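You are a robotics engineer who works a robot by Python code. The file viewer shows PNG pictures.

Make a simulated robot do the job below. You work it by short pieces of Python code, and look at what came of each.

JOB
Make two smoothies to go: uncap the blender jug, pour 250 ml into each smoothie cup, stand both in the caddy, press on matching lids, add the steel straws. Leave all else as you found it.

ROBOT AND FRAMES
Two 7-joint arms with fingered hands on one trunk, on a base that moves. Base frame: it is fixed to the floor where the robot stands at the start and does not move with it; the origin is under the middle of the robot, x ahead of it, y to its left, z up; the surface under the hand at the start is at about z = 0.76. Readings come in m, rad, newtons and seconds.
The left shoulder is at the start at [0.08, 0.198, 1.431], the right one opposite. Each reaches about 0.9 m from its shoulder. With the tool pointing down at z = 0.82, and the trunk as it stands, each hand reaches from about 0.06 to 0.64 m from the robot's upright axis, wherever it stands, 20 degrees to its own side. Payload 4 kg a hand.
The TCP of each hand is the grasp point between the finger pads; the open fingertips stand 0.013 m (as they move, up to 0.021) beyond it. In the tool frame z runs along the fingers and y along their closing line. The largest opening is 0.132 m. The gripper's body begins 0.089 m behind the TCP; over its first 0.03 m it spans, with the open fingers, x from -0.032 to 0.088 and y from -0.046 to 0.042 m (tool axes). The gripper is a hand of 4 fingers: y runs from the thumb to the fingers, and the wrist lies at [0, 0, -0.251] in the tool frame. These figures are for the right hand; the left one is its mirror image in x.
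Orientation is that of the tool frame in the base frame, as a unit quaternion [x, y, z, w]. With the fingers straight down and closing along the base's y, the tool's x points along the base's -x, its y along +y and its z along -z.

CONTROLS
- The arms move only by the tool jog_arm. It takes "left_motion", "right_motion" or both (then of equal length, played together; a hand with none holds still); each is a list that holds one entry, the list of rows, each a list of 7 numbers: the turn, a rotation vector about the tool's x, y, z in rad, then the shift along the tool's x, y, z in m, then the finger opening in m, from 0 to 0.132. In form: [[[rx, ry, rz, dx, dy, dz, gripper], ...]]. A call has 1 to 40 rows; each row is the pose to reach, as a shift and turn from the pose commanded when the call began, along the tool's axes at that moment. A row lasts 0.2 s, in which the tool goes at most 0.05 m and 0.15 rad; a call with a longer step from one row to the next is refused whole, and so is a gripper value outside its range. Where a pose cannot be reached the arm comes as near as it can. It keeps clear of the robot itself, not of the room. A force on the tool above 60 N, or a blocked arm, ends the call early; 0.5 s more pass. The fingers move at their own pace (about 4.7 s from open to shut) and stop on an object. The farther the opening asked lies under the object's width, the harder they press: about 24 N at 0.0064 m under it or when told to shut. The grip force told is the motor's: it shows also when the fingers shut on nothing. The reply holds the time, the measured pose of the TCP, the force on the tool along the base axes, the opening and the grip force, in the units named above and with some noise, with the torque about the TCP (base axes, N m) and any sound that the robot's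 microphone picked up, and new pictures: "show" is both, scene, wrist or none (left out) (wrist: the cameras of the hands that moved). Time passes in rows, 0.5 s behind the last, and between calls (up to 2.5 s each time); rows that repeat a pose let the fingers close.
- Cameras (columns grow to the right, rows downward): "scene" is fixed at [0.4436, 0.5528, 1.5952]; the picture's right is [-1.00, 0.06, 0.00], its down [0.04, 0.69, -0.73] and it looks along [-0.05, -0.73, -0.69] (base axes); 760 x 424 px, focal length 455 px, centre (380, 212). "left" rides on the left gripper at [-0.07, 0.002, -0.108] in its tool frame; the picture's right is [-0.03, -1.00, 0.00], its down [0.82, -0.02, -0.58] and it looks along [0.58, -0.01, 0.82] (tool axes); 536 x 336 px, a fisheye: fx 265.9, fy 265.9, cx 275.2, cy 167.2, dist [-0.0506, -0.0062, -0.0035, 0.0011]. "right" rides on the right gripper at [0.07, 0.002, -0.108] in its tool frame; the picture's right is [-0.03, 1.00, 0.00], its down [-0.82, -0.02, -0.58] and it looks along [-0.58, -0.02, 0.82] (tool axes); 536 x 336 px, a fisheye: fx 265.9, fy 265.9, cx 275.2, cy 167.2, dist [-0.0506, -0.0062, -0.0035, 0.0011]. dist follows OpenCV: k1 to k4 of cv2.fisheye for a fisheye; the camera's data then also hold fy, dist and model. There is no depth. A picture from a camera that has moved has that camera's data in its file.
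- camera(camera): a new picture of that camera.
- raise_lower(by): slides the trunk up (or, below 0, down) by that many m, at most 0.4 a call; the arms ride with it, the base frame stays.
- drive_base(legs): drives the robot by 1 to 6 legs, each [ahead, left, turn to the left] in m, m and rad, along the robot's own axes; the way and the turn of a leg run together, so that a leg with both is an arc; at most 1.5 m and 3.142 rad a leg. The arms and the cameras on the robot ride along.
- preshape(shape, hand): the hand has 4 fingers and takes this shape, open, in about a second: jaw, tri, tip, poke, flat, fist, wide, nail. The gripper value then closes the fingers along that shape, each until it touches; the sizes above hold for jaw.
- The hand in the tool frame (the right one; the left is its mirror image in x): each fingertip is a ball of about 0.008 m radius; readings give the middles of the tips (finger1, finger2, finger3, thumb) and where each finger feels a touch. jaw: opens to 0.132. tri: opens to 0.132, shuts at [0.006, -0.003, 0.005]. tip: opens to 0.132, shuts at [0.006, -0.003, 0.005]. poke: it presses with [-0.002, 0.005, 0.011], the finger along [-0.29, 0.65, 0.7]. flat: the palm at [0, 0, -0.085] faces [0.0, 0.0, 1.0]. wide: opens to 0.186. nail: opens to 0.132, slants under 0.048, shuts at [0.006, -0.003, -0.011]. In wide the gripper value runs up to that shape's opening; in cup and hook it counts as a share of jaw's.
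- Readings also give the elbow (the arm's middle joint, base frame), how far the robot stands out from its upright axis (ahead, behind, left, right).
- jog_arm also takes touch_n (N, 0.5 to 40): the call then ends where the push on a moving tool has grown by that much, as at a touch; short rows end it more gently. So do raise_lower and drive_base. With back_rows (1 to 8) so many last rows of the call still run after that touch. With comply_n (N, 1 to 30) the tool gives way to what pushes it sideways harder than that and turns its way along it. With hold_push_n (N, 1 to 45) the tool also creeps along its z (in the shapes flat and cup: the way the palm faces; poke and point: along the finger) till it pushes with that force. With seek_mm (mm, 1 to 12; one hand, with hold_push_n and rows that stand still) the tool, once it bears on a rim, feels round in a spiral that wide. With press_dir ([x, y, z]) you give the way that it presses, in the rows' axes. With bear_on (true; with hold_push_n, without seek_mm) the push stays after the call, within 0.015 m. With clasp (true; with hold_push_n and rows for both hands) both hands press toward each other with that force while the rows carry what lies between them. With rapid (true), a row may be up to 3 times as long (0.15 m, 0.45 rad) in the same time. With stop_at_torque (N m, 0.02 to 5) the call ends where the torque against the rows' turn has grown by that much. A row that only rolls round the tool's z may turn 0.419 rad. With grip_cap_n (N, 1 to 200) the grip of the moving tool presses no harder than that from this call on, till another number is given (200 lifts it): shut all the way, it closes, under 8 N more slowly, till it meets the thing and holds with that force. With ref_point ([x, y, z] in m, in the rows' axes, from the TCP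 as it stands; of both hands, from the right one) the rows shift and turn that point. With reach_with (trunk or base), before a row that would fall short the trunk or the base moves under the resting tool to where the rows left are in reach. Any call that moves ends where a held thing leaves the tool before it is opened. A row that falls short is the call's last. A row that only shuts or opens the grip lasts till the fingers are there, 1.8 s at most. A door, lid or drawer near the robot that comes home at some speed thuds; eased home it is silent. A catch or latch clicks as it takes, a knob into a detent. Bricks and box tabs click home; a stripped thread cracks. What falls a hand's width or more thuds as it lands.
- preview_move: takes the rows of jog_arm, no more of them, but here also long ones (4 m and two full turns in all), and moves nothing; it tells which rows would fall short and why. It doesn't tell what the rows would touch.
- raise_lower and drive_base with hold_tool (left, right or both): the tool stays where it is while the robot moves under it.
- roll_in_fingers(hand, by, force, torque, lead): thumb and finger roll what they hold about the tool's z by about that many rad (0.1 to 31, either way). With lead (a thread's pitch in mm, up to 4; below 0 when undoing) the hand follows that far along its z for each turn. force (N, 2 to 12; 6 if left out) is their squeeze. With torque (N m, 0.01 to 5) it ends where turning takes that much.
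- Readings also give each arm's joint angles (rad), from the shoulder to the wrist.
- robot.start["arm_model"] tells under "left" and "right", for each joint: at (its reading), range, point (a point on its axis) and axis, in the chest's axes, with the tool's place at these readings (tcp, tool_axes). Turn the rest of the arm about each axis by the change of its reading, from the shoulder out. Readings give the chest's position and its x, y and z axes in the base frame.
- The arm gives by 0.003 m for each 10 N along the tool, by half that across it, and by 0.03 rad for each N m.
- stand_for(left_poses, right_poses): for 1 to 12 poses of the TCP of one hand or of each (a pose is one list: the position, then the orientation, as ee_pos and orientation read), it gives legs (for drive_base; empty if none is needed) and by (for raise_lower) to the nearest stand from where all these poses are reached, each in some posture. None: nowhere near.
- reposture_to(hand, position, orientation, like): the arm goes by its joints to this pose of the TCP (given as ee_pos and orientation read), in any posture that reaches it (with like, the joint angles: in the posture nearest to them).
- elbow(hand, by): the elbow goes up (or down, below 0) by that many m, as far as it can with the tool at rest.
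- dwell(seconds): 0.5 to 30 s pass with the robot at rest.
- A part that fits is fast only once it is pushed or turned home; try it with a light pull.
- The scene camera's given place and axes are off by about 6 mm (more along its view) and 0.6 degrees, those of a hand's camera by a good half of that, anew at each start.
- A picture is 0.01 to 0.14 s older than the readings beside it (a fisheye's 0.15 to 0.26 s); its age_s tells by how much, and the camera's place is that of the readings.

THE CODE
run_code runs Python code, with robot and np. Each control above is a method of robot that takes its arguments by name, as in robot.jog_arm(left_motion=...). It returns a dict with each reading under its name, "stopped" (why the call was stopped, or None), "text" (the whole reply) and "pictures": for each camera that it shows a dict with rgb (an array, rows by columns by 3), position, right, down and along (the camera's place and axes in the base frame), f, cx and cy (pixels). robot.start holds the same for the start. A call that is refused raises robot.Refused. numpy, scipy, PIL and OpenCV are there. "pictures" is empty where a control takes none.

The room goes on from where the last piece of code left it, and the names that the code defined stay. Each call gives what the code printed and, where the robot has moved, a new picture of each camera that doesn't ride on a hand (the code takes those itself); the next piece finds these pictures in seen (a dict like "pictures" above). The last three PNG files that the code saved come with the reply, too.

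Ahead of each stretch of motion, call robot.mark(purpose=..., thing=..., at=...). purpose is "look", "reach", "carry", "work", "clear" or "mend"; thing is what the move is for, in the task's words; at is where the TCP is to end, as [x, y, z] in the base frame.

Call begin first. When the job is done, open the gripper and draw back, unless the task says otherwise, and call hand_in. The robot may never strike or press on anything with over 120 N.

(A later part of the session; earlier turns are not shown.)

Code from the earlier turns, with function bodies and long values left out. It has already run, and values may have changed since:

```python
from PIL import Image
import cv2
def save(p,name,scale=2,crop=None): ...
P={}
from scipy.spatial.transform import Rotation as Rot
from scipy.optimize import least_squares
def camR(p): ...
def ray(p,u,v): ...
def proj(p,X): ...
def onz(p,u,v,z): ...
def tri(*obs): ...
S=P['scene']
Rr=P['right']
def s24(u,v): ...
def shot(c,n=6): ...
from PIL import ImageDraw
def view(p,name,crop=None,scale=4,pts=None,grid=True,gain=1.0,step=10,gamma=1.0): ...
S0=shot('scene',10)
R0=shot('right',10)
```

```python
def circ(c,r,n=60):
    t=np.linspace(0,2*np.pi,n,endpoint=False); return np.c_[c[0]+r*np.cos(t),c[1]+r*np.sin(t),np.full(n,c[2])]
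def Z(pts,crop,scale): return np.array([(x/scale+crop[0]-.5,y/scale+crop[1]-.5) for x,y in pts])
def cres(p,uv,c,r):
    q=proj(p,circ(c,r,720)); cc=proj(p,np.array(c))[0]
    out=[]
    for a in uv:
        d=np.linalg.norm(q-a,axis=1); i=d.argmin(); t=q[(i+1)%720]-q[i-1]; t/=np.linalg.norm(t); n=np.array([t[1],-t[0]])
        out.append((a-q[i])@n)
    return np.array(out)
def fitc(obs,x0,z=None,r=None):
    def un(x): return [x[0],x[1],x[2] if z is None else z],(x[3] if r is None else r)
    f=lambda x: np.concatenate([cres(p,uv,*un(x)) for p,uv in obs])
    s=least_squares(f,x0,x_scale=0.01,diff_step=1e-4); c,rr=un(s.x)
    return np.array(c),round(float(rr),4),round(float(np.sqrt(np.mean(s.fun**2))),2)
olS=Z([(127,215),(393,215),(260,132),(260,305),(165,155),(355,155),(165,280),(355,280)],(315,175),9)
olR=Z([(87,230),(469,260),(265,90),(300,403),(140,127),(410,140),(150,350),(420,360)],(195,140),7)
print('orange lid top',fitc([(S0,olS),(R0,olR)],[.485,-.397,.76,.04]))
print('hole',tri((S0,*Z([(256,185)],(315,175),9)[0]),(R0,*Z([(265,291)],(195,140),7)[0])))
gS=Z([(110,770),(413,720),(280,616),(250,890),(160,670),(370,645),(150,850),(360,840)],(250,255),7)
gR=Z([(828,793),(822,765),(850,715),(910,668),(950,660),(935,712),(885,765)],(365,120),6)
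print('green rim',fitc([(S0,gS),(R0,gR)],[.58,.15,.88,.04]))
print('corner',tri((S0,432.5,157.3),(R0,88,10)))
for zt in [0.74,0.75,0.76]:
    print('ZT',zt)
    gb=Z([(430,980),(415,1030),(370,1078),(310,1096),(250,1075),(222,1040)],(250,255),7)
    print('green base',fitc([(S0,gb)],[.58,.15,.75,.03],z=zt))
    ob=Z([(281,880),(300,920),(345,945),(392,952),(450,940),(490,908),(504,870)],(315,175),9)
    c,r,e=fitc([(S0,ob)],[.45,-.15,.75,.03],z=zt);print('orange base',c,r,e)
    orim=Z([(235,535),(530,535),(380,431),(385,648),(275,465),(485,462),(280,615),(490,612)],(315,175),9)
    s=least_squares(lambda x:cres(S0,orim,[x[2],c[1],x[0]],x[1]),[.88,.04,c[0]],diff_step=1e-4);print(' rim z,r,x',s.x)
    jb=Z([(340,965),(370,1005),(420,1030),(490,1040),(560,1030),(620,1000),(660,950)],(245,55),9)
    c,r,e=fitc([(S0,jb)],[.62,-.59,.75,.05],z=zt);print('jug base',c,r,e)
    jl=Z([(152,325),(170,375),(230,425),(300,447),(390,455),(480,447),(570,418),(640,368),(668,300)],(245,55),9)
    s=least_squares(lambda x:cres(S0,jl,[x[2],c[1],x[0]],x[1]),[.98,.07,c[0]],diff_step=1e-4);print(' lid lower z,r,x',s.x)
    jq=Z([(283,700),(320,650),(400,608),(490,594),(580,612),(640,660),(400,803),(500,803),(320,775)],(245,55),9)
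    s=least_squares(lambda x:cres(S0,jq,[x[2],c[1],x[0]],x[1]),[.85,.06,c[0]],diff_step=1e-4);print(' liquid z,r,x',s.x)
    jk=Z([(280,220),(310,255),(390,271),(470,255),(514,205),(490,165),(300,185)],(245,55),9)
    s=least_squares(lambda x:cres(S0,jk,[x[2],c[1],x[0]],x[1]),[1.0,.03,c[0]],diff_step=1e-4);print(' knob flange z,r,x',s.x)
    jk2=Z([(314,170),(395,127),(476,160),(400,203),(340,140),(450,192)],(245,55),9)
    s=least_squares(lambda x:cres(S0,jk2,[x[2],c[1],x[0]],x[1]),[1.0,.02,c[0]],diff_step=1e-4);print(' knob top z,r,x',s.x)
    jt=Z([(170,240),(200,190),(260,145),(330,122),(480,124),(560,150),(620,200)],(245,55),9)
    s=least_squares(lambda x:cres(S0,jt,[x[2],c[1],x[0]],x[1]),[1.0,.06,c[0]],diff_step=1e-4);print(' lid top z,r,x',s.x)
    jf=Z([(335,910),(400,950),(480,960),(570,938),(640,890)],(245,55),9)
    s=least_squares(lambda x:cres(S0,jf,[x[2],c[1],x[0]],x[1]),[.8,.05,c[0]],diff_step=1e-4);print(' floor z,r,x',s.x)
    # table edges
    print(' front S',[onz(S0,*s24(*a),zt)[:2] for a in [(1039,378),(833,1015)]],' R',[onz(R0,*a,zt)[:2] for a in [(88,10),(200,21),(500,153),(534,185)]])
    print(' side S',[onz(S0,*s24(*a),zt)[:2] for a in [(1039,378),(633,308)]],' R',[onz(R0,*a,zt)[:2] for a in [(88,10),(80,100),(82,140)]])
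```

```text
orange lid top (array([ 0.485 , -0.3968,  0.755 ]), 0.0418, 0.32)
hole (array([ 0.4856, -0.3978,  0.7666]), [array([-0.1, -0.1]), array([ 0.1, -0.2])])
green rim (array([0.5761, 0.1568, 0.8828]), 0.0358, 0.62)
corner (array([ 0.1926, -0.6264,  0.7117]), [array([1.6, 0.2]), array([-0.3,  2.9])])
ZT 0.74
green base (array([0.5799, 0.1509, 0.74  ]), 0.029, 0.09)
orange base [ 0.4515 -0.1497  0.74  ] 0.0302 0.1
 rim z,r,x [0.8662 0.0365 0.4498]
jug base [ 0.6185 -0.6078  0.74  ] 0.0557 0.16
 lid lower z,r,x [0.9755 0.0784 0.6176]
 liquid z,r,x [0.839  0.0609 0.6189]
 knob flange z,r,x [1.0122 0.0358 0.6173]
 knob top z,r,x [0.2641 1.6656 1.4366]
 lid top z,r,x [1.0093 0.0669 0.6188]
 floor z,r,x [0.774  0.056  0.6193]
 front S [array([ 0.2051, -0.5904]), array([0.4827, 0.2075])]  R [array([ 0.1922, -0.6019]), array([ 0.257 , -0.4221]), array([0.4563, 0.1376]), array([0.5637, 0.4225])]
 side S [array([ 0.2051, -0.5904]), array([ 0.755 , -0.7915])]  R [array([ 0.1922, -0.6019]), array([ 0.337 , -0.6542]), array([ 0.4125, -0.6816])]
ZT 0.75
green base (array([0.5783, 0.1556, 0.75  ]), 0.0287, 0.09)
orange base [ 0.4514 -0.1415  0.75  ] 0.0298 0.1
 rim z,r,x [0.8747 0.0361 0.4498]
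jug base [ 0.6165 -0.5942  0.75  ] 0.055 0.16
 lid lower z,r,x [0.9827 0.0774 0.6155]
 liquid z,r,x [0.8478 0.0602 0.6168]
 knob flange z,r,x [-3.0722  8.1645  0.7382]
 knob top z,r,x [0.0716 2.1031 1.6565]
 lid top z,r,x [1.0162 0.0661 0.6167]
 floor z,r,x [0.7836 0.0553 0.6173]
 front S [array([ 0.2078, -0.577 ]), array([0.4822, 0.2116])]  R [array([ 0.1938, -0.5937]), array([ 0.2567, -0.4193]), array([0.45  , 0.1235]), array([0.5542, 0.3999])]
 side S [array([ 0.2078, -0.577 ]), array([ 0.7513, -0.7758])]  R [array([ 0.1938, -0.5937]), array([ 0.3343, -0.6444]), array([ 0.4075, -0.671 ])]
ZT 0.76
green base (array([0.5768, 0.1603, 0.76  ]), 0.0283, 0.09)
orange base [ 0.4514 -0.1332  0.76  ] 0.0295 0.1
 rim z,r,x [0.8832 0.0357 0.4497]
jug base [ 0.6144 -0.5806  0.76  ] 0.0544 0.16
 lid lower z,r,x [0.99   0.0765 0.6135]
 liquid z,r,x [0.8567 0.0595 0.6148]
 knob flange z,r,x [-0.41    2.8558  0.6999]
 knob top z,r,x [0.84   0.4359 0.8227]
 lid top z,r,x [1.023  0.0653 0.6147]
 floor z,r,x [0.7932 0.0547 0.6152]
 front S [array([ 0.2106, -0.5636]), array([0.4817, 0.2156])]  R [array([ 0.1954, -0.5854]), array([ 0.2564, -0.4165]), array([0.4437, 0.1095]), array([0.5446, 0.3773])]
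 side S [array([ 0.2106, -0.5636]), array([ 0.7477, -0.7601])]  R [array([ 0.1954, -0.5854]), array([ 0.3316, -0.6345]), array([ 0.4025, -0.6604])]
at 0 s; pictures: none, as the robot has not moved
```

```python
st=robot.start
AM=st['arm_model']
def fk(hand,q,full=False):
    m=AM[hand]; R=np.eye(3); t=np.zeros(3); pts=[]
    for i in range(7):
        a=np.array(m['axis'][i]); a/=np.linalg.norm(a); p=np.array(m['point'][i])
        pts.append(R@p+t)
        Ri=Rot.from_rotvec(a*(q[i]-m['at'][i])).as_matrix()
        t=R@(p-Ri@p)+t; R=R@Ri
    Rt=R@np.array(m['tool_axes']).T; pt=R@np.array(m['tcp'])+t
    return (pt,Rt,np.array(pts)) if full else (pt,Rt)
Rt=Rot.from_quat(st['right_orientation']).as_matrix(); pt=np.array(st['right_ee_pos'])
for uv in [(441,164),(427,124),(112,129.5)]:
    d=Rt.T@ray(R0,*uv); o=np.array([.07,.002,-.108])
    print([o+d*(x-o[0])/d[0] for x in (0.026,0.029)])
for uv in [(135,191),(405,189)]:
    d=Rt.T@ray(R0,*uv); o=np.array([.07,.002,-.108])
    print([o+d*(x-o[0])/d[0] for x in (-0.01,-0.007)])
print('leg',onz(S0,*s24(966,748),0.0))
L0=P['left']
print('leg',onz(L0,*s24(1085,165),0.0))
print('base corners',[onz(L0,*s24(*a),0.25) for a in [(740,150),(850,142),(940,160),(702,280)]])
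# handle: intersect with vertical planes through the jug axis
jc=np.array([0.6165,-0.594,0])
def onplane(p,u,v,c,az):
    n=np.array([-np.sin(az),np.cos(az),0]); d=ray(p,u,v); X=p['position']+d*((c-p['position'])@n)/(d@n)
    return np.array([(X-c)@np.array([np.cos(az),np.sin(az),0]),X[2]])
hp=Z([(645,487),(790,497),(650,762),(800,780)],(245,55),9)
for az in [150,155,160,165,170]:
    print(az,[onplane(S0,*a,jc,np.radians(az)) for a in hp])
tb=Z([(708,322),(673,372),(118,293)],(245,55),9)
for a in tb:
    X=onz(S0,*a,0.99); print(X,np.degrees(np.arctan2(*(X-jc)[1::-1])),np.linalg.norm((X-jc)[:2]))
for n,uv,z in [('caddy base corner',(508.5,195),.75),('caddy base end',(530,208),.75),('top corner',(515,204),.81),('top end',(535,215),.81),('hole',(524,223),.81),('hole1',(516,217),.81)]:
    print(n,onz(R0,*uv,z))
print(onz(S0,*s24(575,993),.81),onz(S0,*s24(655,1015),.81),onz(S0,*s24(563,1015),.81))
print([m for m in dir(robot) if not m.startswith('_')])
```

```text
[array([ 0.026 ,  0.0568, -0.0455]), array([ 0.029 ,  0.0531, -0.0498])]
[array([ 0.026 ,  0.0678, -0.0146]), array([ 0.029 ,  0.0633, -0.021 ])]
[array([ 0.026 , -0.0762, -0.0118]), array([ 0.029 , -0.0709, -0.0184])]
[array([-0.01  , -0.0742, -0.0135]), array([-0.007 , -0.0714, -0.017 ])]
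[array([-0.01  ,  0.0652, -0.0156]), array([-0.007 ,  0.0628, -0.019 ])]
leg [ 0.2822 -0.5281  0.    ]
leg [ 0.2659 -0.5484  0.    ]
base corners [array([0.2407, 0.2041, 0.25  ]), array([0.2657, 0.0565, 0.25  ]), array([ 0.2585, -0.0809,  0.25  ]), array([0.0485, 0.2444, 0.25  ])]
150 [array([0.0795, 0.9469]), array([0.1314, 0.9571]), array([0.0698, 0.8441]), array([0.1265, 0.8545])]
155 [array([0.0751, 0.9422]), array([0.1248, 0.9494]), array([0.0659, 0.8394]), array([0.1201, 0.846 ])]
160 [array([0.0718, 0.9379]), array([0.1197, 0.9425]), array([0.0629, 0.8351]), array([0.1151, 0.8382])]
165 [array([0.0692, 0.9341]), array([0.1158, 0.936 ]), array([0.0605, 0.8312]), array([0.1114, 0.831 ])]
170 [array([0.0672, 0.9304]), array([0.113 , 0.9299]), array([0.0588, 0.8275]), array([0.1086, 0.8242])]
[ 0.5254 -0.5748  0.99  ] 168.1184588388629 0.09304942017535446
[ 0.5349 -0.5454  0.99  ] 149.21410892359154 0.09493279756320615
[ 0.7046 -0.6042  0.99  ] -6.614759495176512 0.08872657330694039
caddy base corner [0.5747 0.2537 0.75  ]
caddy base end [0.653  0.4725 0.75  ]
top corner [0.5466 0.2045 0.81  ]
top end [0.6174 0.4055 0.81  ]
hole [0.6366 0.3468 0.81  ]
hole1 [0.5968 0.2571 0.81  ]
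[0.6629 0.2087 0.81  ] [0.6043 0.2278 0.81  ] [0.6688 0.2237 0.81  ]
['Refused', 'start']
at 0 s; pictures: none, as the robot has not moved
```

```python
TH=np.radians(-19.3); en=np.array([np.cos(TH),np.sin(TH),0]); eu=np.array([-np.sin(TH),np.cos(TH),0]); ez=np.array([0,0,1.])
def W(n,u,z=0): return n*en+u*eu+z*ez
def NU(X): X=np.array(X,float); return np.array([X[:2]@en[:2],X[:2]@eu[:2],X[2] if len(X)>2 else 0])
def topmap(p,name,z=0.748,nr=(0.25,1.05),ur=(-0.6,0.95),res=0.001,step=0.1,gain=1.3):
    ns=np.arange(nr[1],nr[0],-res); us=np.arange(ur[1],ur[0],-res)
    U,N=np.meshgrid(us,ns); X=N.reshape(-1,1)*en+U.reshape(-1,1)*eu+z*ez
    uv=proj(p,X).reshape(len(ns),len(us),2).astype(np.float32)
    im=cv2.remap(p['rgb'],uv[...,0],uv[...,1],cv2.INTER_CUBIC)
    im=Image.fromarray(np.clip(im*gain,0,255).astype(np.uint8)); d=ImageDraw.Draw(im)
    for n in np.arange(np.ceil(nr[0]/step),nr[1]/step)*step:
        y=(nr[1]-n)/res; d.text((2,y),'n%.2f'%n,fill=(255,255,0))
        for u in np.arange(np.ceil(ur[0]/step),ur[1]/step)*step:
            x=(ur[1]-u)/res; d.line([(x-3,y),(x+3,y)],fill=(255,255,0)); d.line([(x,y-3),(x,y+3)],fill=(255,255,0)); d.text((x,2),'u%.2f'%u,fill=(255,255,0))
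    im.save(name)
topmap(S0,'a.png'); topmap(R0,'b.png')
for z in (0.2,0.25,0.3):
  print(z,'col',[onz(L0,*s24(*a),z) for a in [(765,348),(938,352),(716,380),(1002,250),(850,168)]])
print('base floor',[onz(L0,*s24(*a),0.1) for a in [(740,150),(850,142),(940,160),(702,280)]])
print(tri((S0,*s24(1245,880)),(L0,*s24(938,352))))
print('legs',NU(onz(S0,*s24(966,748),0.0)),NU(onz(L0,*s24(1085,165),0.0)),NU(onz(R0,*s24(1108,283),0.0)),NU(onz(R0,*s24(535,38),0.0)))
print('left wall',[NU(onz(L0,*s24(*a),0.0)) for a in [(378,0),(328,250)]],[NU(onz(R0,*s24(*a),0.0)) for a in [(1130,280),(1215,70)]])
print('cabinets',NU(onz(S0,*s24(1400,320),0.0)))
```

```text
0.2 col [array([-0.0893,  0.1324,  0.2   ]), array([-0.0829, -0.175 ,  0.2   ]), array([-0.1528,  0.207 ,  0.2   ]), array([ 0.1169, -0.2501,  0.2   ]), array([0.217 , 0.0363, 0.2   ])]
0.25 col [array([-0.0601,  0.1427,  0.25  ]), array([-0.054 , -0.1471,  0.25  ]), array([-0.1199,  0.213 ,  0.25  ]), array([ 0.1342, -0.2178,  0.25  ]), array([0.2287, 0.0521, 0.25  ])]
0.3 col [array([-0.0309,  0.153 ,  0.3   ]), array([-0.0252, -0.1191,  0.3   ]), array([-0.0871,  0.219 ,  0.3   ]), array([ 0.1516, -0.1856,  0.3   ]), array([0.2403, 0.0679, 0.3   ])]
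base floor [array([0.2081, 0.1844, 0.1   ]), array([0.2377, 0.0098, 0.1   ]), array([ 0.2292, -0.1527,  0.1   ]), array([-0.0193,  0.2321,  0.1   ])]
(array([-0.0146, -0.102 ,  0.3184]), [array([-0.8, -2.1]), array([-1.6, -0.1])])
legs [ 0.4409 -0.4052  0.    ] [ 0.4322 -0.4297  0.    ] [0.4417 0.8591 0.    ] [ 0.4309 -0.4177  0.    ]
left wall [array([0.2021, 0.9178, 0.    ]), array([-0.306 ,  0.9124,  0.    ])] [array([0.4041, 0.924 , 0.    ]), array([-0.2178,  0.928 ,  0.    ])]
cabinets [-0.3378 -1.9937  0.    ]
at 0 s; pictures: a.png, b.png
```

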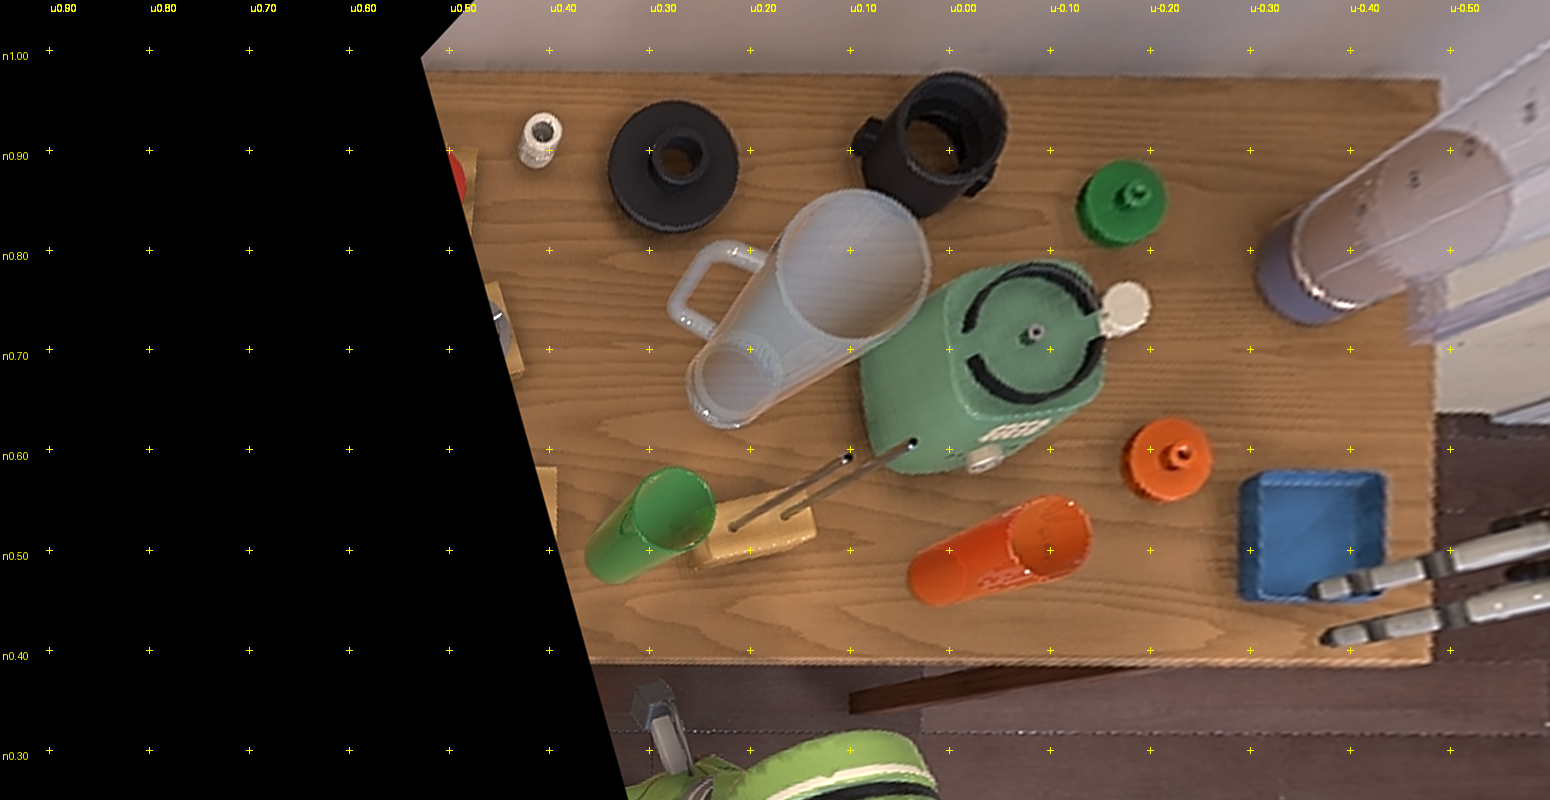

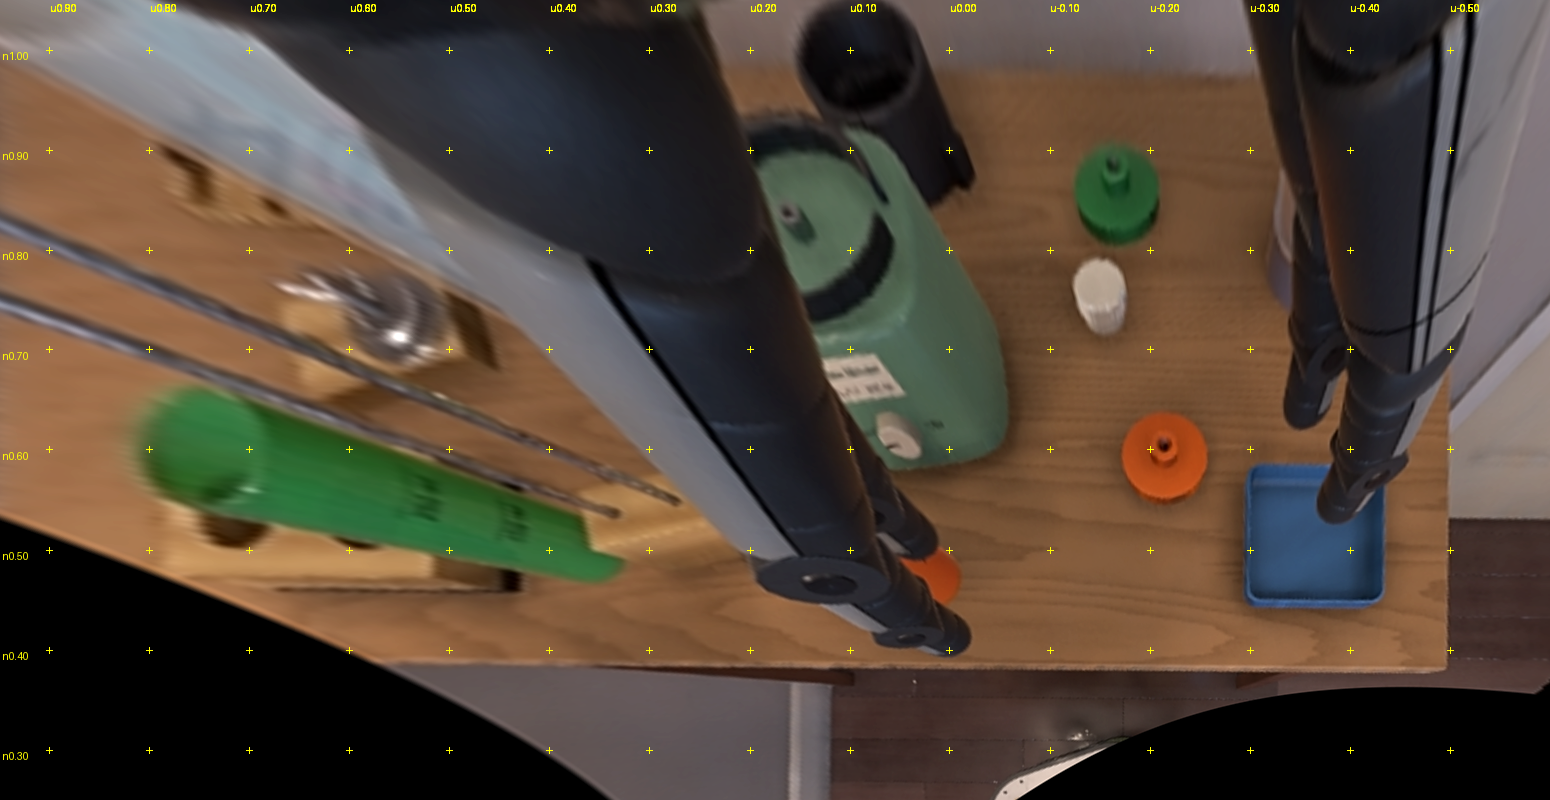

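```python
ZT=0.748
D=np.radians
def dirT(az,pitch=0.0):  # azimuth in table frame (deg), pitch down (deg)
    return (np.cos(D(az))*en+np.sin(D(az))*eu)*np.cos(D(pitch))-ez*np.sin(D(pitch))
def Rtool(az,pitch):
    # tool z along az/pitch; tool x is the 'down/back' side (as at the start when pitch=90)
    z=dirT(az,pitch); y=dirT(az+90,0); x=np.cross(y,z); return np.array([x,y,z]).T
def Rz(a): return Rot.from_rotvec([0,0,a]).as_matrix()
def stand(n,u,h,z=1.43): return (W(n,u,z),Rz(TH+D(h)))
def ikstep(hand,q,p,R,sd,iters=60,qref=None,wn=0.05):
    c,Rc=sd; pl=Rc.T@(p-c); Rl=Rc.T@R
    rg=np.array(AM[hand]['range']); q0=np.clip(np.array(q,float),rg[:,0]+.031,rg[:,1]-.031)
    def f(x):
        pp,RR=fk(hand,x)
        return np.r_[(pp-pl)*10,Rot.from_matrix(RR@Rl.T).as_rotvec()*2,(x-q0)*wn]
    s=least_squares(f,q0,bounds=(rg[:,0]+.03,rg[:,1]-.03),max_nfev=iters)
    return s.x,np.linalg.norm(s.fun[:3])/10,np.linalg.norm(s.fun[3:6])/2
def interp(a,b,n):
    rv=Rot.from_matrix(b[1]@a[1].T).as_rotvec()
    return [(a[0]+(b[0]-a[0])*s,Rot.from_rotvec(rv*s).as_matrix()@a[1]) for s in np.arange(1,n+1)/n]
def wfk(hand,q,sd):
    p,R,pts=fk(hand,q,True); return sd[0]+sd[1]@p,sd[1]@R,sd[0]+pts@sd[1].T
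def simpath(hand,q,poses,sd,n=6,pr=True):
    for ps in poses:
        a=wfk(hand,q,sd)[:2]; w=0;w2=0
        for b in interp(a,ps,n):
            q,e,e2=ikstep(hand,q,*b,sd); w=max(w,e);w2=max(w2,e2)
        pts=wfk(hand,q,sd)[2]
        if pr: print(hand[0],NU(ps[0]).round(3),'q',q.round(2),'err %.3f %.3f'%(w,w2),'elb',NU(pts[3]).round(2),'wr',NU(pts[5]).round(2))
    return q
JC=np.array([0.6165,-0.599,0]); print(NU(JC))
qR=np.array(st['right_joint angles']);qL=np.array(st['left_joint angles'])
for sdA in [(0.28,-0.03,-20,1.43),(0.28,-0.03,-20,1.33),(0.28,-0.05,-15,1.30)]:
    print(sdA); sd=stand(*sdA)
    Rg=Rtool(-95,15); pg=JC+ez*0.886
    q1=simpath('right',qR,[(pg-0.12*dirT(-95)+ez*0.12,Rtool(-95,25)),(pg,Rg),(pg+ez*0.15,Rg)],sd)
    q2=simpath('left',qL,[(JC+ez*1.12,Rtool(-50,90)),(JC+ez*1.02,Rtool(-50,90))],sd)
```

```text
[ 0.7798 -0.3616  0.    ]
(0.28, -0.03, -20, 1.43)
r [ 0.79  -0.242  1.006] q [-0.76  0.99 -0.11  0.34 -0.14 -2.28  1.38] err 0.003 0.017 elb [ 0.55 -0.13  1.26] wr [ 0.8  -0.02  1.12]
r [ 0.78  -0.362  0.886] q [-0.58  0.83 -0.21  0.33 -0.58 -1.82  1.25] err 0.026 0.162 elb [ 0.53 -0.18  1.2 ] wr [ 0.75 -0.13  1.  ]
r [ 0.78  -0.362  1.036] q [-0.58  1.3  -0.42  0.06 -0.46 -2.09  1.4 ] err 0.004 0.027 elb [ 0.59 -0.17  1.3 ] wr [ 0.81 -0.12  1.09]
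l [ 0.78  -0.362  1.12 ] q [-0.59  0.9   0.43  0.52  2.27  2.35 -2.38] err 0.000 0.001 elb [ 0.6  -0.12  1.32] wr [ 0.78 -0.36  1.37]
l [ 0.78  -0.362  1.02 ] q [-0.59  0.92  0.18  0.54  2.47  2.02 -2.17] err 0.000 0.000 elb [ 0.6  -0.11  1.29] wr [ 0.78 -0.36  1.27]
(0.28, -0.03, -20, 1.33)
r [ 0.79  -0.242  1.006] q [-0.76  0.63  0.48  0.45  0.07 -2.69  1.38] err 0.000 0.002 elb [ 0.53 -0.14  1.15] wr [ 0.81 -0.02  1.11]
r [ 0.78  -0.362  0.886] q [-0.58  0.91 -0.15  0.31 -0.46 -2.11  1.29] err 0.002 0.010 elb [ 0.55 -0.18  1.13] wr [ 0.8  -0.12  0.95]
r [ 0.78  -0.362  1.036] q [-0.58  0.48  0.29  0.95 -0.38 -2.48  0.89] err 0.000 0.001 elb [ 0.5  -0.19  1.09] wr [ 0.8  -0.12  1.1 ]
l [ 0.78  -0.362  1.12 ] q [-0.59  1.04  0.54  0.4   2.07  2.62 -2.58] err 0.000 0.001 elb [ 0.61 -0.12  1.28] wr [ 0.78 -0.36  1.37]
l [ 0.78  -0.362  1.02 ] q [-0.59  0.92  0.36  0.59  2.24  2.39 -2.4 ] err 0.000 0.000 elb [ 0.6  -0.12  1.22] wr [ 0.78 -0.36  1.27]
(0.28, -0.05, -15, 1.3)
r [ 0.79  -0.242  1.006] q [-0.72  0.53  0.8   0.25  0.2  -2.83  1.52] err 0.000 0.003 elb [ 0.54 -0.15  1.15] wr [ 0.81 -0.02  1.11]
r [ 0.78  -0.362  0.886] q [-0.54  0.51  0.44  0.29 -0.36 -2.29  1.26] err 0.000 0.000 elb [ 0.53 -0.2   1.08] wr [ 0.8  -0.12  0.95]
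r [ 0.78  -0.362  1.036] q [-0.54  0.24  0.9   0.54 -0.31 -2.55  1.  ] err 0.000 0.000 elb [ 0.51 -0.2   1.1 ] wr [ 0.8  -0.12  1.1 ]
l [ 0.78  -0.362  1.12 ] q [-0.65  1.12  0.54  0.32  2.05  2.64 -2.63] err 0.000 0.002 elb [ 0.6  -0.13  1.28] wr [ 0.78 -0.36  1.37]
l [ 0.78  -0.362  1.02 ] q [-0.65  0.96  0.41  0.53  2.2   2.45 -2.48] err 0.000 0.000 elb [ 0.6  -0.12  1.21] wr [ 0.78 -0.36  1.27]
at 0 s; pictures: none, as the robot has not moved
```

```python
for i in range(3):
    r=robot.camera(camera='right'); p=r['pictures']['right']; print(list(r.keys()),p['position'],p['along'],p['right'])
FL=np.diag([-1.,-1,1])  # half turn about tool z
def jugR(dirn,tilt):  # jug frame: x = pour direction, z = axis
    return Rz(TH+D(dirn))@Rot.from_rotvec([0,D(tilt),0]).as_matrix()
RgL=Rtool(-95,15)@FL; pg=JC+ez*0.886
Rjt=jugR(0,0).T@RgL; lipj=np.array([0.072,0,0.095])
def pourpose(lip,dirn,tilt):
    Rj=jugR(dirn,tilt); return (lip-Rj@lipj,Rj@Rjt)
OC=np.array([0.450,-0.143,0.873]); GC=np.array([0.577,0.155,0.873]); print(NU(OC),NU(GC))
for zc in (1.43,1.35):
    sd=stand(0.27,-0.08,-10,zc); print('A',zc)
    q1=simpath('left',qL,[(W(.72,0.02,1.12),Rtool(90,80)),(pg-0.12*dirT(-95)+ez*0.16,Rtool(-95,35)@FL),(pg,RgL),(pg+ez*0.15,RgL)],sd,n=10)
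    q2=simpath('right',qR,[(JC+ez*1.12,Rtool(0,90)),(JC+ez*1.02,Rtool(0,90)),(W(.47,-.15,.81),Rtool(0,90))],sd)
    sd=stand(-0.05,0.15,0,zc); print('B1')
    q1=simpath('left',q1,[pourpose(OC+ez*.12,40,0),pourpose(OC+ez*.03,40,62),pourpose(OC+ez*.02,40,80),pourpose(OC+ez*.1,40,30)],sd)
    sd=stand(0.0,0.48,0,zc); print('B2')
    q1=simpath('left',q1,[pourpose(GC+ez*.1,-10,30),pourpose(GC+ez*.03,-10,65),pourpose(GC+ez*.02,-10,85)],sd)
```

```text
['stopped', 'text', 'taken', 'pictures'] [ 0.2467 -0.3283  1.072 ] [ 0.5768 -0.0154 -0.8168] [ 0.0253  0.9997 -0.0009]
['stopped', 'text', 'taken', 'pictures'] [ 0.2467 -0.3283  1.072 ] [ 0.5768 -0.0154 -0.8168] [ 0.0253  0.9997 -0.0009]
['stopped', 'text', 'taken', 'pictures'] [ 0.2467 -0.3283  1.072 ] [ 0.5768 -0.0154 -0.8168] [ 0.0253  0.9997 -0.0009]
[0.472  0.0138 0.873 ] [0.4933 0.337  0.873 ]
A 1.43
l [0.72 0.02 1.12] q [-0.18 -0.64  1.63  1.11  1.67  2.83 -1.02] err 0.015 0.090 elb [0.44 0.08 1.23] wr [ 0.7  -0.02  1.35]
l [ 0.79  -0.242  1.046] q [-0.25  0.57 -0.21  1.76  2.83  2.42 -0.34] err 0.027 0.363 elb [0.55 0.02 1.14] wr [ 0.8  -0.09  1.27]
l [ 0.78  -0.362  0.886] q [-0.33  0.78 -0.22  0.33  1.94 -1.2   2.85] err 0.040 0.741 elb [ 0.59 -0.01  1.19] wr [ 0.78 -0.12  0.97]
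l [ 0.78  -0.362  1.036] q [-0.33  0.16  0.93  0.06  1.97 -1.25  2.97] err 0.013 0.170 elb [0.55 0.01 1.22] wr [ 0.78 -0.12  1.06]
r [ 0.78  -0.362  1.12 ] q [-0.02  0.06  1.35  0.61  1.16 -2.72 -0.56] err 0.000 0.000 elb [ 0.49 -0.32  1.27] wr [ 0.78 -0.36  1.37]
r [ 0.78  -0.362  1.02 ] q [-0.02  0.04  1.01  0.84  0.92 -2.42 -0.8 ] err 0.000 0.000 elb [ 0.48 -0.31  1.21] wr [ 0.78 -0.36  1.27]
r [ 0.47 -0.15  0.81] q [-0.9  -0.8   0.78  1.43  0.52 -1.7  -0.33] err 0.000 0.000 elb [ 0.25 -0.35  1.14] wr [ 0.47 -0.15  1.06]
B1
l [ 0.417 -0.033  0.898] q [-0.63 -0.35  0.96  0.41  2.39 -0.49  2.44] err 0.000 0.001 elb [0.08 0.31 1.16] wr [0.28 0.17 0.96]
l [ 0.382 -0.062  0.922] q [-0.83 -0.11  0.15  1.14  2.83 -0.37  2.97] err 0.014 0.236 elb [0.04 0.33 1.1 ] wr [0.23 0.13 0.95]
l [ 0.391 -0.054  0.947] q [-0.88 -0.01 -0.21  1.63  2.83  0.02  2.97] err 0.023 0.435 elb [0.03 0.35 1.09] wr [0.22 0.12 1.01]
l [ 0.388 -0.057  0.927] q [-0.73  0.18 -0.42  1.44  2.39 -0.43  2.97] err 0.008 0.101 elb [0.05 0.33 1.09] wr [0.25 0.15 0.95]
B2
l [0.385 0.356 0.927] q [-0.23  0.94 -0.42  0.06  2.02 -1.8   2.97] err 0.032 0.280 elb [0.32 0.62 1.2 ] wr [0.46 0.59 0.93]
l [0.379 0.357 0.928] q [-0.29  0.82 -0.42  0.06  2.23 -1.7   2.97] err 0.069 0.762 elb [0.29 0.61 1.17] wr [0.39 0.58 0.88]
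l [0.394 0.355 0.956] q [-0.38  0.79 -0.42  0.06  2.45 -1.64  2.97] err 0.100 1.072 elb [0.28 0.6  1.17] wr [0.36 0.56 0.88]
A 1.35
l [0.72 0.02 1.12] q [-0.19 -0.71  1.63  1.37  1.63  2.83 -1.06] err 0.039 0.284 elb [0.42 0.08 1.15] wr [ 0.66 -0.01  1.32]
l [ 0.79  -0.242  1.046] q [-0.21  0.64 -0.21  1.86  2.83  2.58 -0.36] err 0.018 0.265 elb [0.57 0.02 1.08] wr [ 0.81 -0.07  1.25]
l [ 0.78  -0.362  0.886] q [-0.3   1.15 -0.42  0.06  2.03 -1.35  2.78] err 0.042 0.737 elb [ 0.64 -0.03  1.18] wr [ 0.81 -0.12  0.94]
l [ 0.78  -0.362  1.036] q [-0.28  1.33 -0.42  0.06  2.08 -1.62  2.97] err 0.047 0.252 elb [ 0.67 -0.04  1.23] wr [ 0.88 -0.14  1.03]
r [ 0.78  -0.362  1.12 ] q [-0.02  0.19  1.63  0.24  1.27 -2.83 -0.46] err 0.009 0.025 elb [ 0.5  -0.32  1.26] wr [ 0.78 -0.36  1.37]
r [ 0.78  -0.362  1.02 ] q [-0.02  0.04  1.33  0.62  1.08 -2.61 -0.65] err 0.000 0.000 elb [ 0.49 -0.32  1.18] wr [ 0.78 -0.36  1.27]
r [ 0.47 -0.15  0.81] q [-0.9  -1.02  1.09  1.5   0.62 -1.91 -0.23] err 0.000 0.000 elb [ 0.24 -0.35  1.1 ] wr [ 0.47 -0.15  1.06]
B1
l [ 0.417 -0.033  0.898] q [-0.48  0.89 -0.42  0.06  2.83 -1.45  2.35] err 0.066 0.374 elb [0.24 0.24 1.11] wr [0.35 0.18 0.83]
l [ 0.382 -0.062  0.922] q [-0.58  0.91 -0.42  0.06  2.83 -1.45  2.97] err 0.082 0.477 elb [0.23 0.22 1.11] wr [0.34 0.15 0.84]
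l [ 0.391 -0.054  0.947] q [-0.58  0.93 -0.42  0.06  2.83 -1.42  2.97] err 0.102 0.752 elb [0.24 0.21 1.12] wr [0.35 0.14 0.85]
l [ 0.388 -0.057  0.927] q [-0.52  0.91 -0.42  0.06  2.83 -1.58  2.95] err 0.066 0.387 elb [0.24 0.23 1.12] wr [0.35 0.16 0.84]
B2
l [0.385 0.356 0.927] q [-0.25  1.   -0.42  0.06  2.12 -1.94  2.97] err 0.068 0.423 elb [0.33 0.61 1.14] wr [0.48 0.58 0.87]
l [0.379 0.357 0.928] q [-0.32  0.87 -0.42  0.06  2.31 -1.83  2.97] err 0.104 0.864 elb [0.3  0.6  1.11] wr [0.41 0.57 0.82]
l [0.394 0.355 0.956] q [-0.41  0.84 -0.42  0.06  2.53 -1.76  2.97] err 0.136 1.166 elb [0.29 0.59 1.1 ] wr [0.39 0.54 0.81]
at 0 s; pictures: none, as the robot has not moved
```

```python
def unit(v): v=np.array(v,float); return v/np.linalg.norm(v)
def wrap(a): return (a+np.pi)%(2*np.pi)-np.pi
def sp1(w,a,b):
    a=a-w*(w@a); b=b-w*(w@b); return np.arctan2(w@np.cross(a,b),a@b)
def rv(w,a): return Rot.from_rotvec(np.array(w)*a).as_matrix()
HOME={}
for h in ('left','right'):
    m=AM[h]; R=np.eye(3); ax=[]
    for i in range(7):
        a=unit(m['axis'][i]); ax.append(R@a); R=R@rv(a,-m['at'][i])
    p,Rt_,pts=fk(h,np.zeros(7),True); HOME[h]=(np.array(ax),pts,p,Rt_)
print(HOME['left'][0].round(2),HOME['left'][1].round(3))
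def ikall(hand,p,R,sd,pitches=np.arange(-60,91,3)):
    c,Rc=sd; pl=Rc.T@(p-c); Rl=Rc.T@R; ax,pts,p0,R0_=HOME[hand]; rg=np.array(AM[hand]['range'])
    w=pl-Rl[:,2]*0.2514-pts[1]; q1=np.arctan2(w[1],w[0])*np.sign(ax[0][2]); tgt=np.hypot(w[0],w[1])+1j*w[2]
    cx=lambda v:v[0]+1j*v[2]
    l1,l2,l3=cx(pts[2]-pts[1]),cx(pts[3]-pts[2]),cx(pts[5]-pts[3]); out=[]
    for pd in pitches:
        s=wrap(-D(pd)-np.angle(l3)); e=tgt-l3*np.exp(1j*s)
        cc=(abs(e)**2-abs(l1)**2-abs(l2)**2)/(2*abs(l1)*abs(l2))
        if abs(cc)>1: continue
        for sg in (1,):
            b=sg*np.arccos(cc); q3=wrap(b-np.angle(l2/l1)); q2=wrap(np.angle(e/(l1+l2*np.exp(1j*q3)))); q4=wrap(s-q2-q3)
            R4=rv(ax[0],q1)@rv(ax[1],q2+q3+q4); Rw=R4.T@Rl@R0_.T; t=Rw@ax[6]
            w1,w2,a=ax[4],ax[5],ax[6]; d=w1@w2
            al=(d*(w2@a)-w1@t)/(d*d-1); be=(d*(w1@t)-w2@a)/(d*d-1); cr=np.cross(w1,w2); g2=(1-al*al-be*be-2*al*be*d)/(cr@cr)
            if g2<0: continue
            for g in (np.sqrt(g2),-np.sqrt(g2)):
                z=al*w1+be*w2+g*cr; q6=sp1(w2,a,z); q5=sp1(w1,z,t); R7=(rv(w1,q5)@rv(w2,q6)).T@Rw
                q7=Rot.from_matrix(R7).as_rotvec()@a; q=np.array([q1,q2,q3,q4,q5,q6,q7])
                mg=np.minimum(q-rg[:,0],rg[:,1]-q)
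                if mg[:4].min()>0: out.append((pd,q,mg.min()))
    return out
def show(hand,name,ps,sd):
    o=ikall(hand,*ps,sd); s=name+': '
    for sg in (1,-1):
        b=[x for x in o if x[1][5]*sg>0]
        if b: s+=' | pitch %d..%d %s..%s ok %d/%d'%(b[0][0],b[-1][0],b[0][1][4:].round(1),b[-1][1][4:].round(1),sum(x[2]>0.03 for x in b),len(b))
    print(s)
for hand,sA,sB1,sB2 in [('left',(0.27,-0.08,-10,1.35),(-0.05,0.1,0,1.35),(0,0.48,0,1.3)),('right',(0.28,-0.05,-15,1.3),(-0.1,0.35,0,1.35),(0,0.48,0,1.3))]:
  for nm,F in (('x up',FL),('x down',np.eye(3))):
    print(hand,nm); Rg=Rtool(-95,15)@F; Rjt=jugR(0,0).T@Rg
    sd=stand(*sA)
    show(hand,'down',(W(.78,-.2,1.0),Rtool(-95,90)@F),sd)
    show(hand,'pre',(pg-0.12*dirT(-95)+ez*.12,Rtool(-95,35)@F),sd); show(hand,'grasp',(pg,Rg),sd); show(hand,'lift',(pg+ez*.15,Rg),sd)
    sd=stand(*sB1)
    for t in (0,40,80): show(hand,'o%d'%t,pourpose(OC+ez*(.12-t/800),40,t),sd)
    if hand=='left':
        sd=stand(*sB2)
        for t in (40,85): show(hand,'g%d'%t,pourpose(GC+ez*(.12-t/800),-10,t),sd)
```

```text
[[-0.    0.    1.  ]
 [ 0.   -1.   -0.  ]
 [ 0.   -1.   -0.  ]
 [ 0.   -1.   -0.  ]
 [-0.   -0.    1.  ]
 [-0.   -0.87  0.5 ]
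 [-0.   -0.    1.  ]] [[ 0.079  0.198  0.1  ]
 [ 0.079  0.198  0.   ]
 [ 0.079  0.198 -0.168]
 [ 0.115  0.198 -0.336]
 [ 0.079  0.198 -0.433]
 [ 0.079  0.198 -0.641]
 [ 0.079  0.198 -0.711]]
left x up
down:  | pitch -21..-3 [ 1.9  2.8 -0.7]..[ 2.4  2.2 -0.2] ok 6/7 | pitch -21..-3 [ 1.3 -2.8 -1.3]..[ 0.8 -2.2 -1.8] ok 6/7
pre:  | pitch -18..9 [-2.9  2.  -0.2]..[-2.7  1.6 -0.4] ok 7/10 | pitch -18..9 [ 1.6 -2.  -2. ]..[ 1.4 -1.6 -2.6] ok 10/10
grasp:  | pitch 24..36 [-2.1  1.3 -0.6]..[-2.   1.3 -0.8] ok 5/5 | pitch 24..36 [ 1.8 -1.3 -3. ]..[ 1.9 -1.3  3.1] ok 0/5
lift:  | pitch -6..15 [-2.4  1.5 -0.1]..[-2.2  1.4 -0.4] ok 8/8 | pitch -6..15 [ 1.6 -1.5 -2.4]..[ 1.7 -1.4 -2.8] ok 8/8
o0:  | pitch 12..36 [-2.1  0.6  0.2]..[-1.3  0.6 -0.7] ok 9/9 | pitch 12..36 [ 1.3 -0.6 -2.7]..[ 2.1 -0.6  2.7] ok 6/9
o40:  | pitch 12..39 [-1.9  0.7  0.6]..[-1.3  0.8 -0.2] ok 10/10 | pitch 12..39 [ 1.6 -0.7 -2.2]..[ 2.3 -0.8 -3. ] ok 10/10
o80:  | pitch 15..39 [-1.6  0.8  0.9]..[-1.3  1.   0.3] ok 9/9 | pitch 15..39 [ 2.  -0.8 -1.8]..[ 2.5 -1.  -2.3] ok 9/9
g40:  | pitch 6..27 [-2.5  2.2 -0.1]..[-2.5  2.1 -0.4] ok 8/8 | pitch 6..27 [ 2.2 -2.2 -1.7]..[ 2.1 -2.1 -2.1] ok 8/8
g85:  | pitch 12..30 [-2.3  2.3  0.6]..[-2.4  2.3  0.2] ok 6/7 | pitch 12..30 [ 2.4 -2.3 -0.9]..[ 2.4 -2.3 -1.3] ok 6/7
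left x down
down:  | pitch -21..-3 [1.9 2.8 2.4]..[2.4 2.2 2.9] ok 6/7 | pitch -21..-3 [ 1.3 -2.8  1.8]..[ 0.8 -2.2  1.3] ok 6/7
pre:  | pitch -18..9 [-2.9  2.   2.9]..[-2.7  1.6  2.8] ok 7/10 | pitch -18..9 [ 1.6 -2.   1.1]..[ 1.4 -1.6  0.6] ok 10/10
grasp:  | pitch 24..36 [-2.1  1.3  2.6]..[-2.   1.3  2.3] ok 5/5 | pitch 24..36 [ 1.8 -1.3  0.2]..[ 1.9 -1.3 -0.1] ok 5/5
lift:  | pitch -6..15 [-2.4  1.5  3. ]..[-2.2  1.4  2.7] ok 6/8 | pitch -6..15 [ 1.6 -1.5  0.8]..[ 1.7 -1.4  0.3] ok 8/8
o0:  | pitch 12..36 [-2.1  0.6 -3. ]..[-1.3  0.6  2.4] ok 5/9 | pitch 12..36 [ 1.3 -0.6  0.4]..[ 2.1 -0.6 -0.4] ok 9/9
o40:  | pitch 12..39 [-1.9  0.7 -2.6]..[-1.3  0.8  2.9] ok 6/10 | pitch 12..39 [ 1.6 -0.7  0.9]..[ 2.3 -0.8  0.2] ok 10/10
o80:  | pitch 15..39 [-1.6  0.8 -2.2]..[-1.3  1.  -2.8] ok 9/9 | pitch 15..39 [ 2.  -0.8  1.3]..[ 2.5 -1.   0.9] ok 9/9
g40:  | pitch 6..27 [-2.5  2.2  3.1]..[-2.5  2.1  2.8] ok 5/8 | pitch 6..27 [ 2.2 -2.2  1.5]..[ 2.1 -2.1  1. ] ok 8/8
g85:  | pitch 12..30 [-2.3  2.3 -2.6]..[-2.4  2.3 -2.9] ok 6/7 | pitch 12..30 [ 2.4 -2.3  2.2]..[ 2.4 -2.3  1.9] ok 6/7
right x up
down:  | pitch -21..-12 [ 1.9  2.8 -1.1]..[ 2.2  2.4 -0.7] ok 3/4 | pitch -21..-12 [ 1.3 -2.8 -1.7]..[ 0.9 -2.4 -2. ] ok 3/4
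pre:  | pitch -3..6 [ 0.8  3.  -1.2]..[ 1.2  2.6 -0.8] ok 2/4 | pitch -3..6 [ 0.4 -3.  -1.6]..[ 0.2 -2.6 -1.8] ok 2/4
grasp:  | pitch 18..30 [ 1.   2.4 -0.6]..[ 1.2  2.2 -0.3] ok 5/5 | pitch 18..30 [-0.3 -2.4 -2. ]..[-0.4 -2.2 -1.8] ok 5/5
lift:  | pitch -9..9 [ 0.7  2.6 -1.3]..[ 0.9  2.5 -0.8] ok 7/7 | pitch -9..9 [-0.3 -2.6 -2.2]..[-0.3 -2.5 -2. ] ok 7/7
o0:  | pitch 9..36 [ 1.5  1.2 -0.4]..[1.2 1.1 0.1] ok 10/10 | pitch 9..36 [-1.  -1.2 -2.9]..[-1.3 -1.1 -2.4] ok 10/10
o40:  | pitch 12..39 [ 1.3  1.3 -1. ]..[ 1.1  1.3 -0.5] ok 10/10 | pitch 12..39 [-1.1 -1.3  2.8]..[-1.3 -1.3 -2.9] ok 4/10
o80:  | pitch 15..39 [ 1.1  1.5 -1.6]..[ 0.9  1.5 -1.2] ok 9/9 | pitch 15..39 [-1.2 -1.5  2.3]..[-1.3 -1.5  2.8] ok 9/9
right x down
down:  | pitch -21..-12 [1.9 2.8 2.1]..[2.2 2.4 2.4] ok 3/4 | pitch -21..-12 [ 1.3 -2.8  1.5]..[ 0.9 -2.4  1.2] ok 3/4
pre:  | pitch -3..6 [0.8 3.  1.9]..[1.2 2.6 2.3] ok 2/4 | pitch -3..6 [ 0.4 -3.   1.6]..[ 0.2 -2.6  1.4] ok 2/4
grasp:  | pitch 18..30 [1.  2.4 2.5]..[1.2 2.2 2.8] ok 5/5 | pitch 18..30 [-0.3 -2.4  1.2]..[-0.4 -2.2  1.3] ok 5/5
lift:  | pitch -9..9 [0.7 2.6 1.9]..[0.9 2.5 2.3] ok 7/7 | pitch -9..9 [-0.3 -2.6  0.9]..[-0.3 -2.5  1.1] ok 7/7
o0:  | pitch 9..36 [1.5 1.2 2.7]..[ 1.2  1.1 -3. ] ok 5/10 | pitch 9..36 [-1.  -1.2  0.2]..[-1.3 -1.1  0.7] ok 10/10
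o40:  | pitch 12..39 [1.3 1.3 2.1]..[1.1 1.3 2.6] ok 10/10 | pitch 12..39 [-1.1 -1.3 -0.3]..[-1.3 -1.3  0.2] ok 10/10
o80:  | pitch 15..39 [1.1 1.5 1.5]..[0.9 1.5 1.9] ok 9/9 | pitch 15..39 [-1.2 -1.5 -0.8]..[-1.3 -1.5 -0.3] ok 9/9
at 0 s; pictures: none, as the robot has not moved
```

```python
def best(hand,ps,sd,sg):
    b=[x for x in ikall(hand,*ps,sd,np.arange(-60,91,1)) if x[1][5]*sg>0]
    if not b: return 'none'
    x=max(b,key=lambda x:x[2]); ok=[y[0] for y in b if y[2]>0.05]
    return 'm%.2f p%d ok%s q%s'%(x[2],x[0],(min(ok),max(ok)) if ok else None,x[1].round(2))
for sA in [(0.24,-0.1,-10),(0.20,-0.1,-15)]:
  for zc in (1.24,1.27,1.30):
    sd=stand(*sA,zc); print(sA,zc)
    for p_ in (15,20): print('  L',p_,best('left',(pg,Rtool(-97,p_)@FL),sd,-1).replace('np.int64',''))
    for p_,z in ((90,1.02),(80,1.02),(80,1.08),(70,1.1)): print('  R',p_,z,best('right',(JC+ez*z,Rtool(-5,p_)),sd,-1).replace('np.int64',''))
```

```text
(0.24, -0.1, -10) 1.24
  L 15 m0.46 p3 ok((2), (20)) q[-0.24  0.44  0.14  1.06  1.74 -1.56 -2.54]
  L 20 m0.55 p0 ok((-1), (17)) q[-0.25  0.4   0.23  1.05  1.65 -1.58 -2.45]
  R 90 1.02 m0.09 p-19 ok((-20), (-19)) q[-0.07  0.37  1.52  0.12  1.17 -2.72 -0.42]
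  R 80 1.02 m0.14 p-29 ok((-30), (-26)) q[-0.07  0.13  1.5   0.57  1.17 -2.72 -0.42]
  R 80 1.08 m0.02 p-31 okNone q[-0.07  0.28  1.64  0.31  1.28 -2.84 -0.32]
  R 70 1.1 m0.02 p-41 okNone q[-0.06  0.12  1.6   0.68  1.28 -2.84 -0.31]
(0.24, -0.1, -10) 1.27
  L 15 m0.36 p8 ok((8), (23)) q[-0.24  0.53 -0.05  1.06  1.75 -1.53 -2.64]
  L 20 m0.45 p5 ok((4), (21)) q[-0.25  0.45  0.13  1.02  1.65 -1.54 -2.55]
  R 90 1.02 m0.19 p-18 ok((-20), (-15)) q[-0.07  0.29  1.47  0.24  1.12 -2.67 -0.47]
  R 80 1.02 m0.22 p-27 ok((-30), (-23)) q[-0.07  0.07  1.44  0.65  1.09 -2.63 -0.5 ]
  R 80 1.08 m0.08 p-30 ok((-30), (-30)) q[-0.07  0.19  1.58  0.44  1.22 -2.78 -0.37]
  R 70 1.1 m0.11 p-39 ok((-40), (-38)) q[-0.06  0.04  1.55  0.77  1.18 -2.72 -0.42]
(0.24, -0.1, -10) 1.3
  L 15 m0.22 p15 ok((15), (23)) q[-0.24  0.53  0.01  0.88  1.77 -1.49 -2.78]
  L 20 m0.33 p11 ok((10), (24)) q[-0.25  0.48  0.09  0.92  1.66 -1.49 -2.67]
  R 90 1.02 m0.24 p-16 ok((-20), (-12)) q[-0.07  0.24  1.42  0.31  1.05 -2.58 -0.54]
  R 80 1.02 m0.30 p-25 ok((-30), (-19)) q[-0.07  0.03  1.36  0.73  1.02 -2.55 -0.57]
  R 80 1.08 m0.14 p-29 ok((-30), (-26)) q[-0.07  0.13  1.5   0.57  1.17 -2.72 -0.42]
  R 70 1.1 m0.19 p-38 ok((-40), (-34)) q[-0.06 -0.    1.45  0.91  1.13 -2.67 -0.46]
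(0.2, -0.1, -15) 1.24
  L 15 m0.43 p5 ok((5), (21)) q[-0.12  0.57  0.01  1.02  1.77 -1.59 -2.57]
  L 20 m0.51 p2 ok((1), (18)) q[-0.13  0.51  0.15  1.    1.67 -1.61 -2.49]
  R 90 1.02 m0.19 p-18 ok((-20), (-15)) q[-0.17  0.68  1.07  0.25  1.12 -2.67 -0.45]
  R 80 1.02 m0.35 p-24 ok((-30), (-18)) q[-0.17  0.43  1.26  0.42  0.99 -2.51 -0.58]
  R 80 1.08 m0.23 p-27 ok((-30), (-24)) q[-0.17  0.58  1.32  0.26  1.09 -2.63 -0.49]
  R 70 1.1 m0.28 p-36 ok((-40), (-29)) q[-0.17  0.4   1.38  0.54  1.05 -2.58 -0.52]
(0.2, -0.1, -15) 1.27
  L 15 m0.31 p11 ok((11), (24)) q[-0.12  0.63 -0.09  0.95  1.78 -1.55 -2.69]
  L 20 m0.41 p7 ok((7), (22)) q[-0.13  0.59 -0.02  0.99  1.68 -1.57 -2.59]
  R 90 1.02 m0.26 p-16 ok((-20), (-12)) q[-0.17  0.62  1.05  0.3   1.05 -2.58 -0.52]
  R 80 1.02 m0.43 p-22 ok((-30), (-14)) q[-0.17  0.37  1.21  0.49  0.94 -2.44 -0.64]
  R 80 1.08 m0.28 p-25 ok((-30), (-21)) q[-0.17  0.5   1.31  0.31  1.02 -2.55 -0.55]
  R 70 1.1 m0.32 p-35 ok((-40), (-27)) q[-0.17  0.33  1.32  0.65  1.02 -2.55 -0.55]
(0.2, -0.1, -15) 1.3
  L 15 m0.15 p19 ok((19), (24)) q[-0.12  0.63  0.    0.72  1.8  -1.51 -2.85]
  L 20 m0.27 p14 ok((14), (25)) q[-0.13  0.6   0.02  0.82  1.69 -1.52 -2.73]
  R 90 1.02 m0.32 p-15 ok((-20), (-9)) q[-0.17  0.58  0.97  0.4   1.02 -2.55 -0.55]
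  R 80 1.02 m0.49 p-20 ok((-30), (-11)) q[-0.17  0.33  1.16  0.55  0.89 -2.37 -0.68]
  R 80 1.08 m0.35 p-24 ok((-30), (-18)) q[-0.17  0.43  1.26  0.42  0.99 -2.51 -0.58]
  R 70 1.1 m0.39 p-33 ok((-40), (-24)) q[-0.17  0.27  1.27  0.73  0.96 -2.47 -0.61]
at 0 s; pictures: none, as the robot has not moved
```

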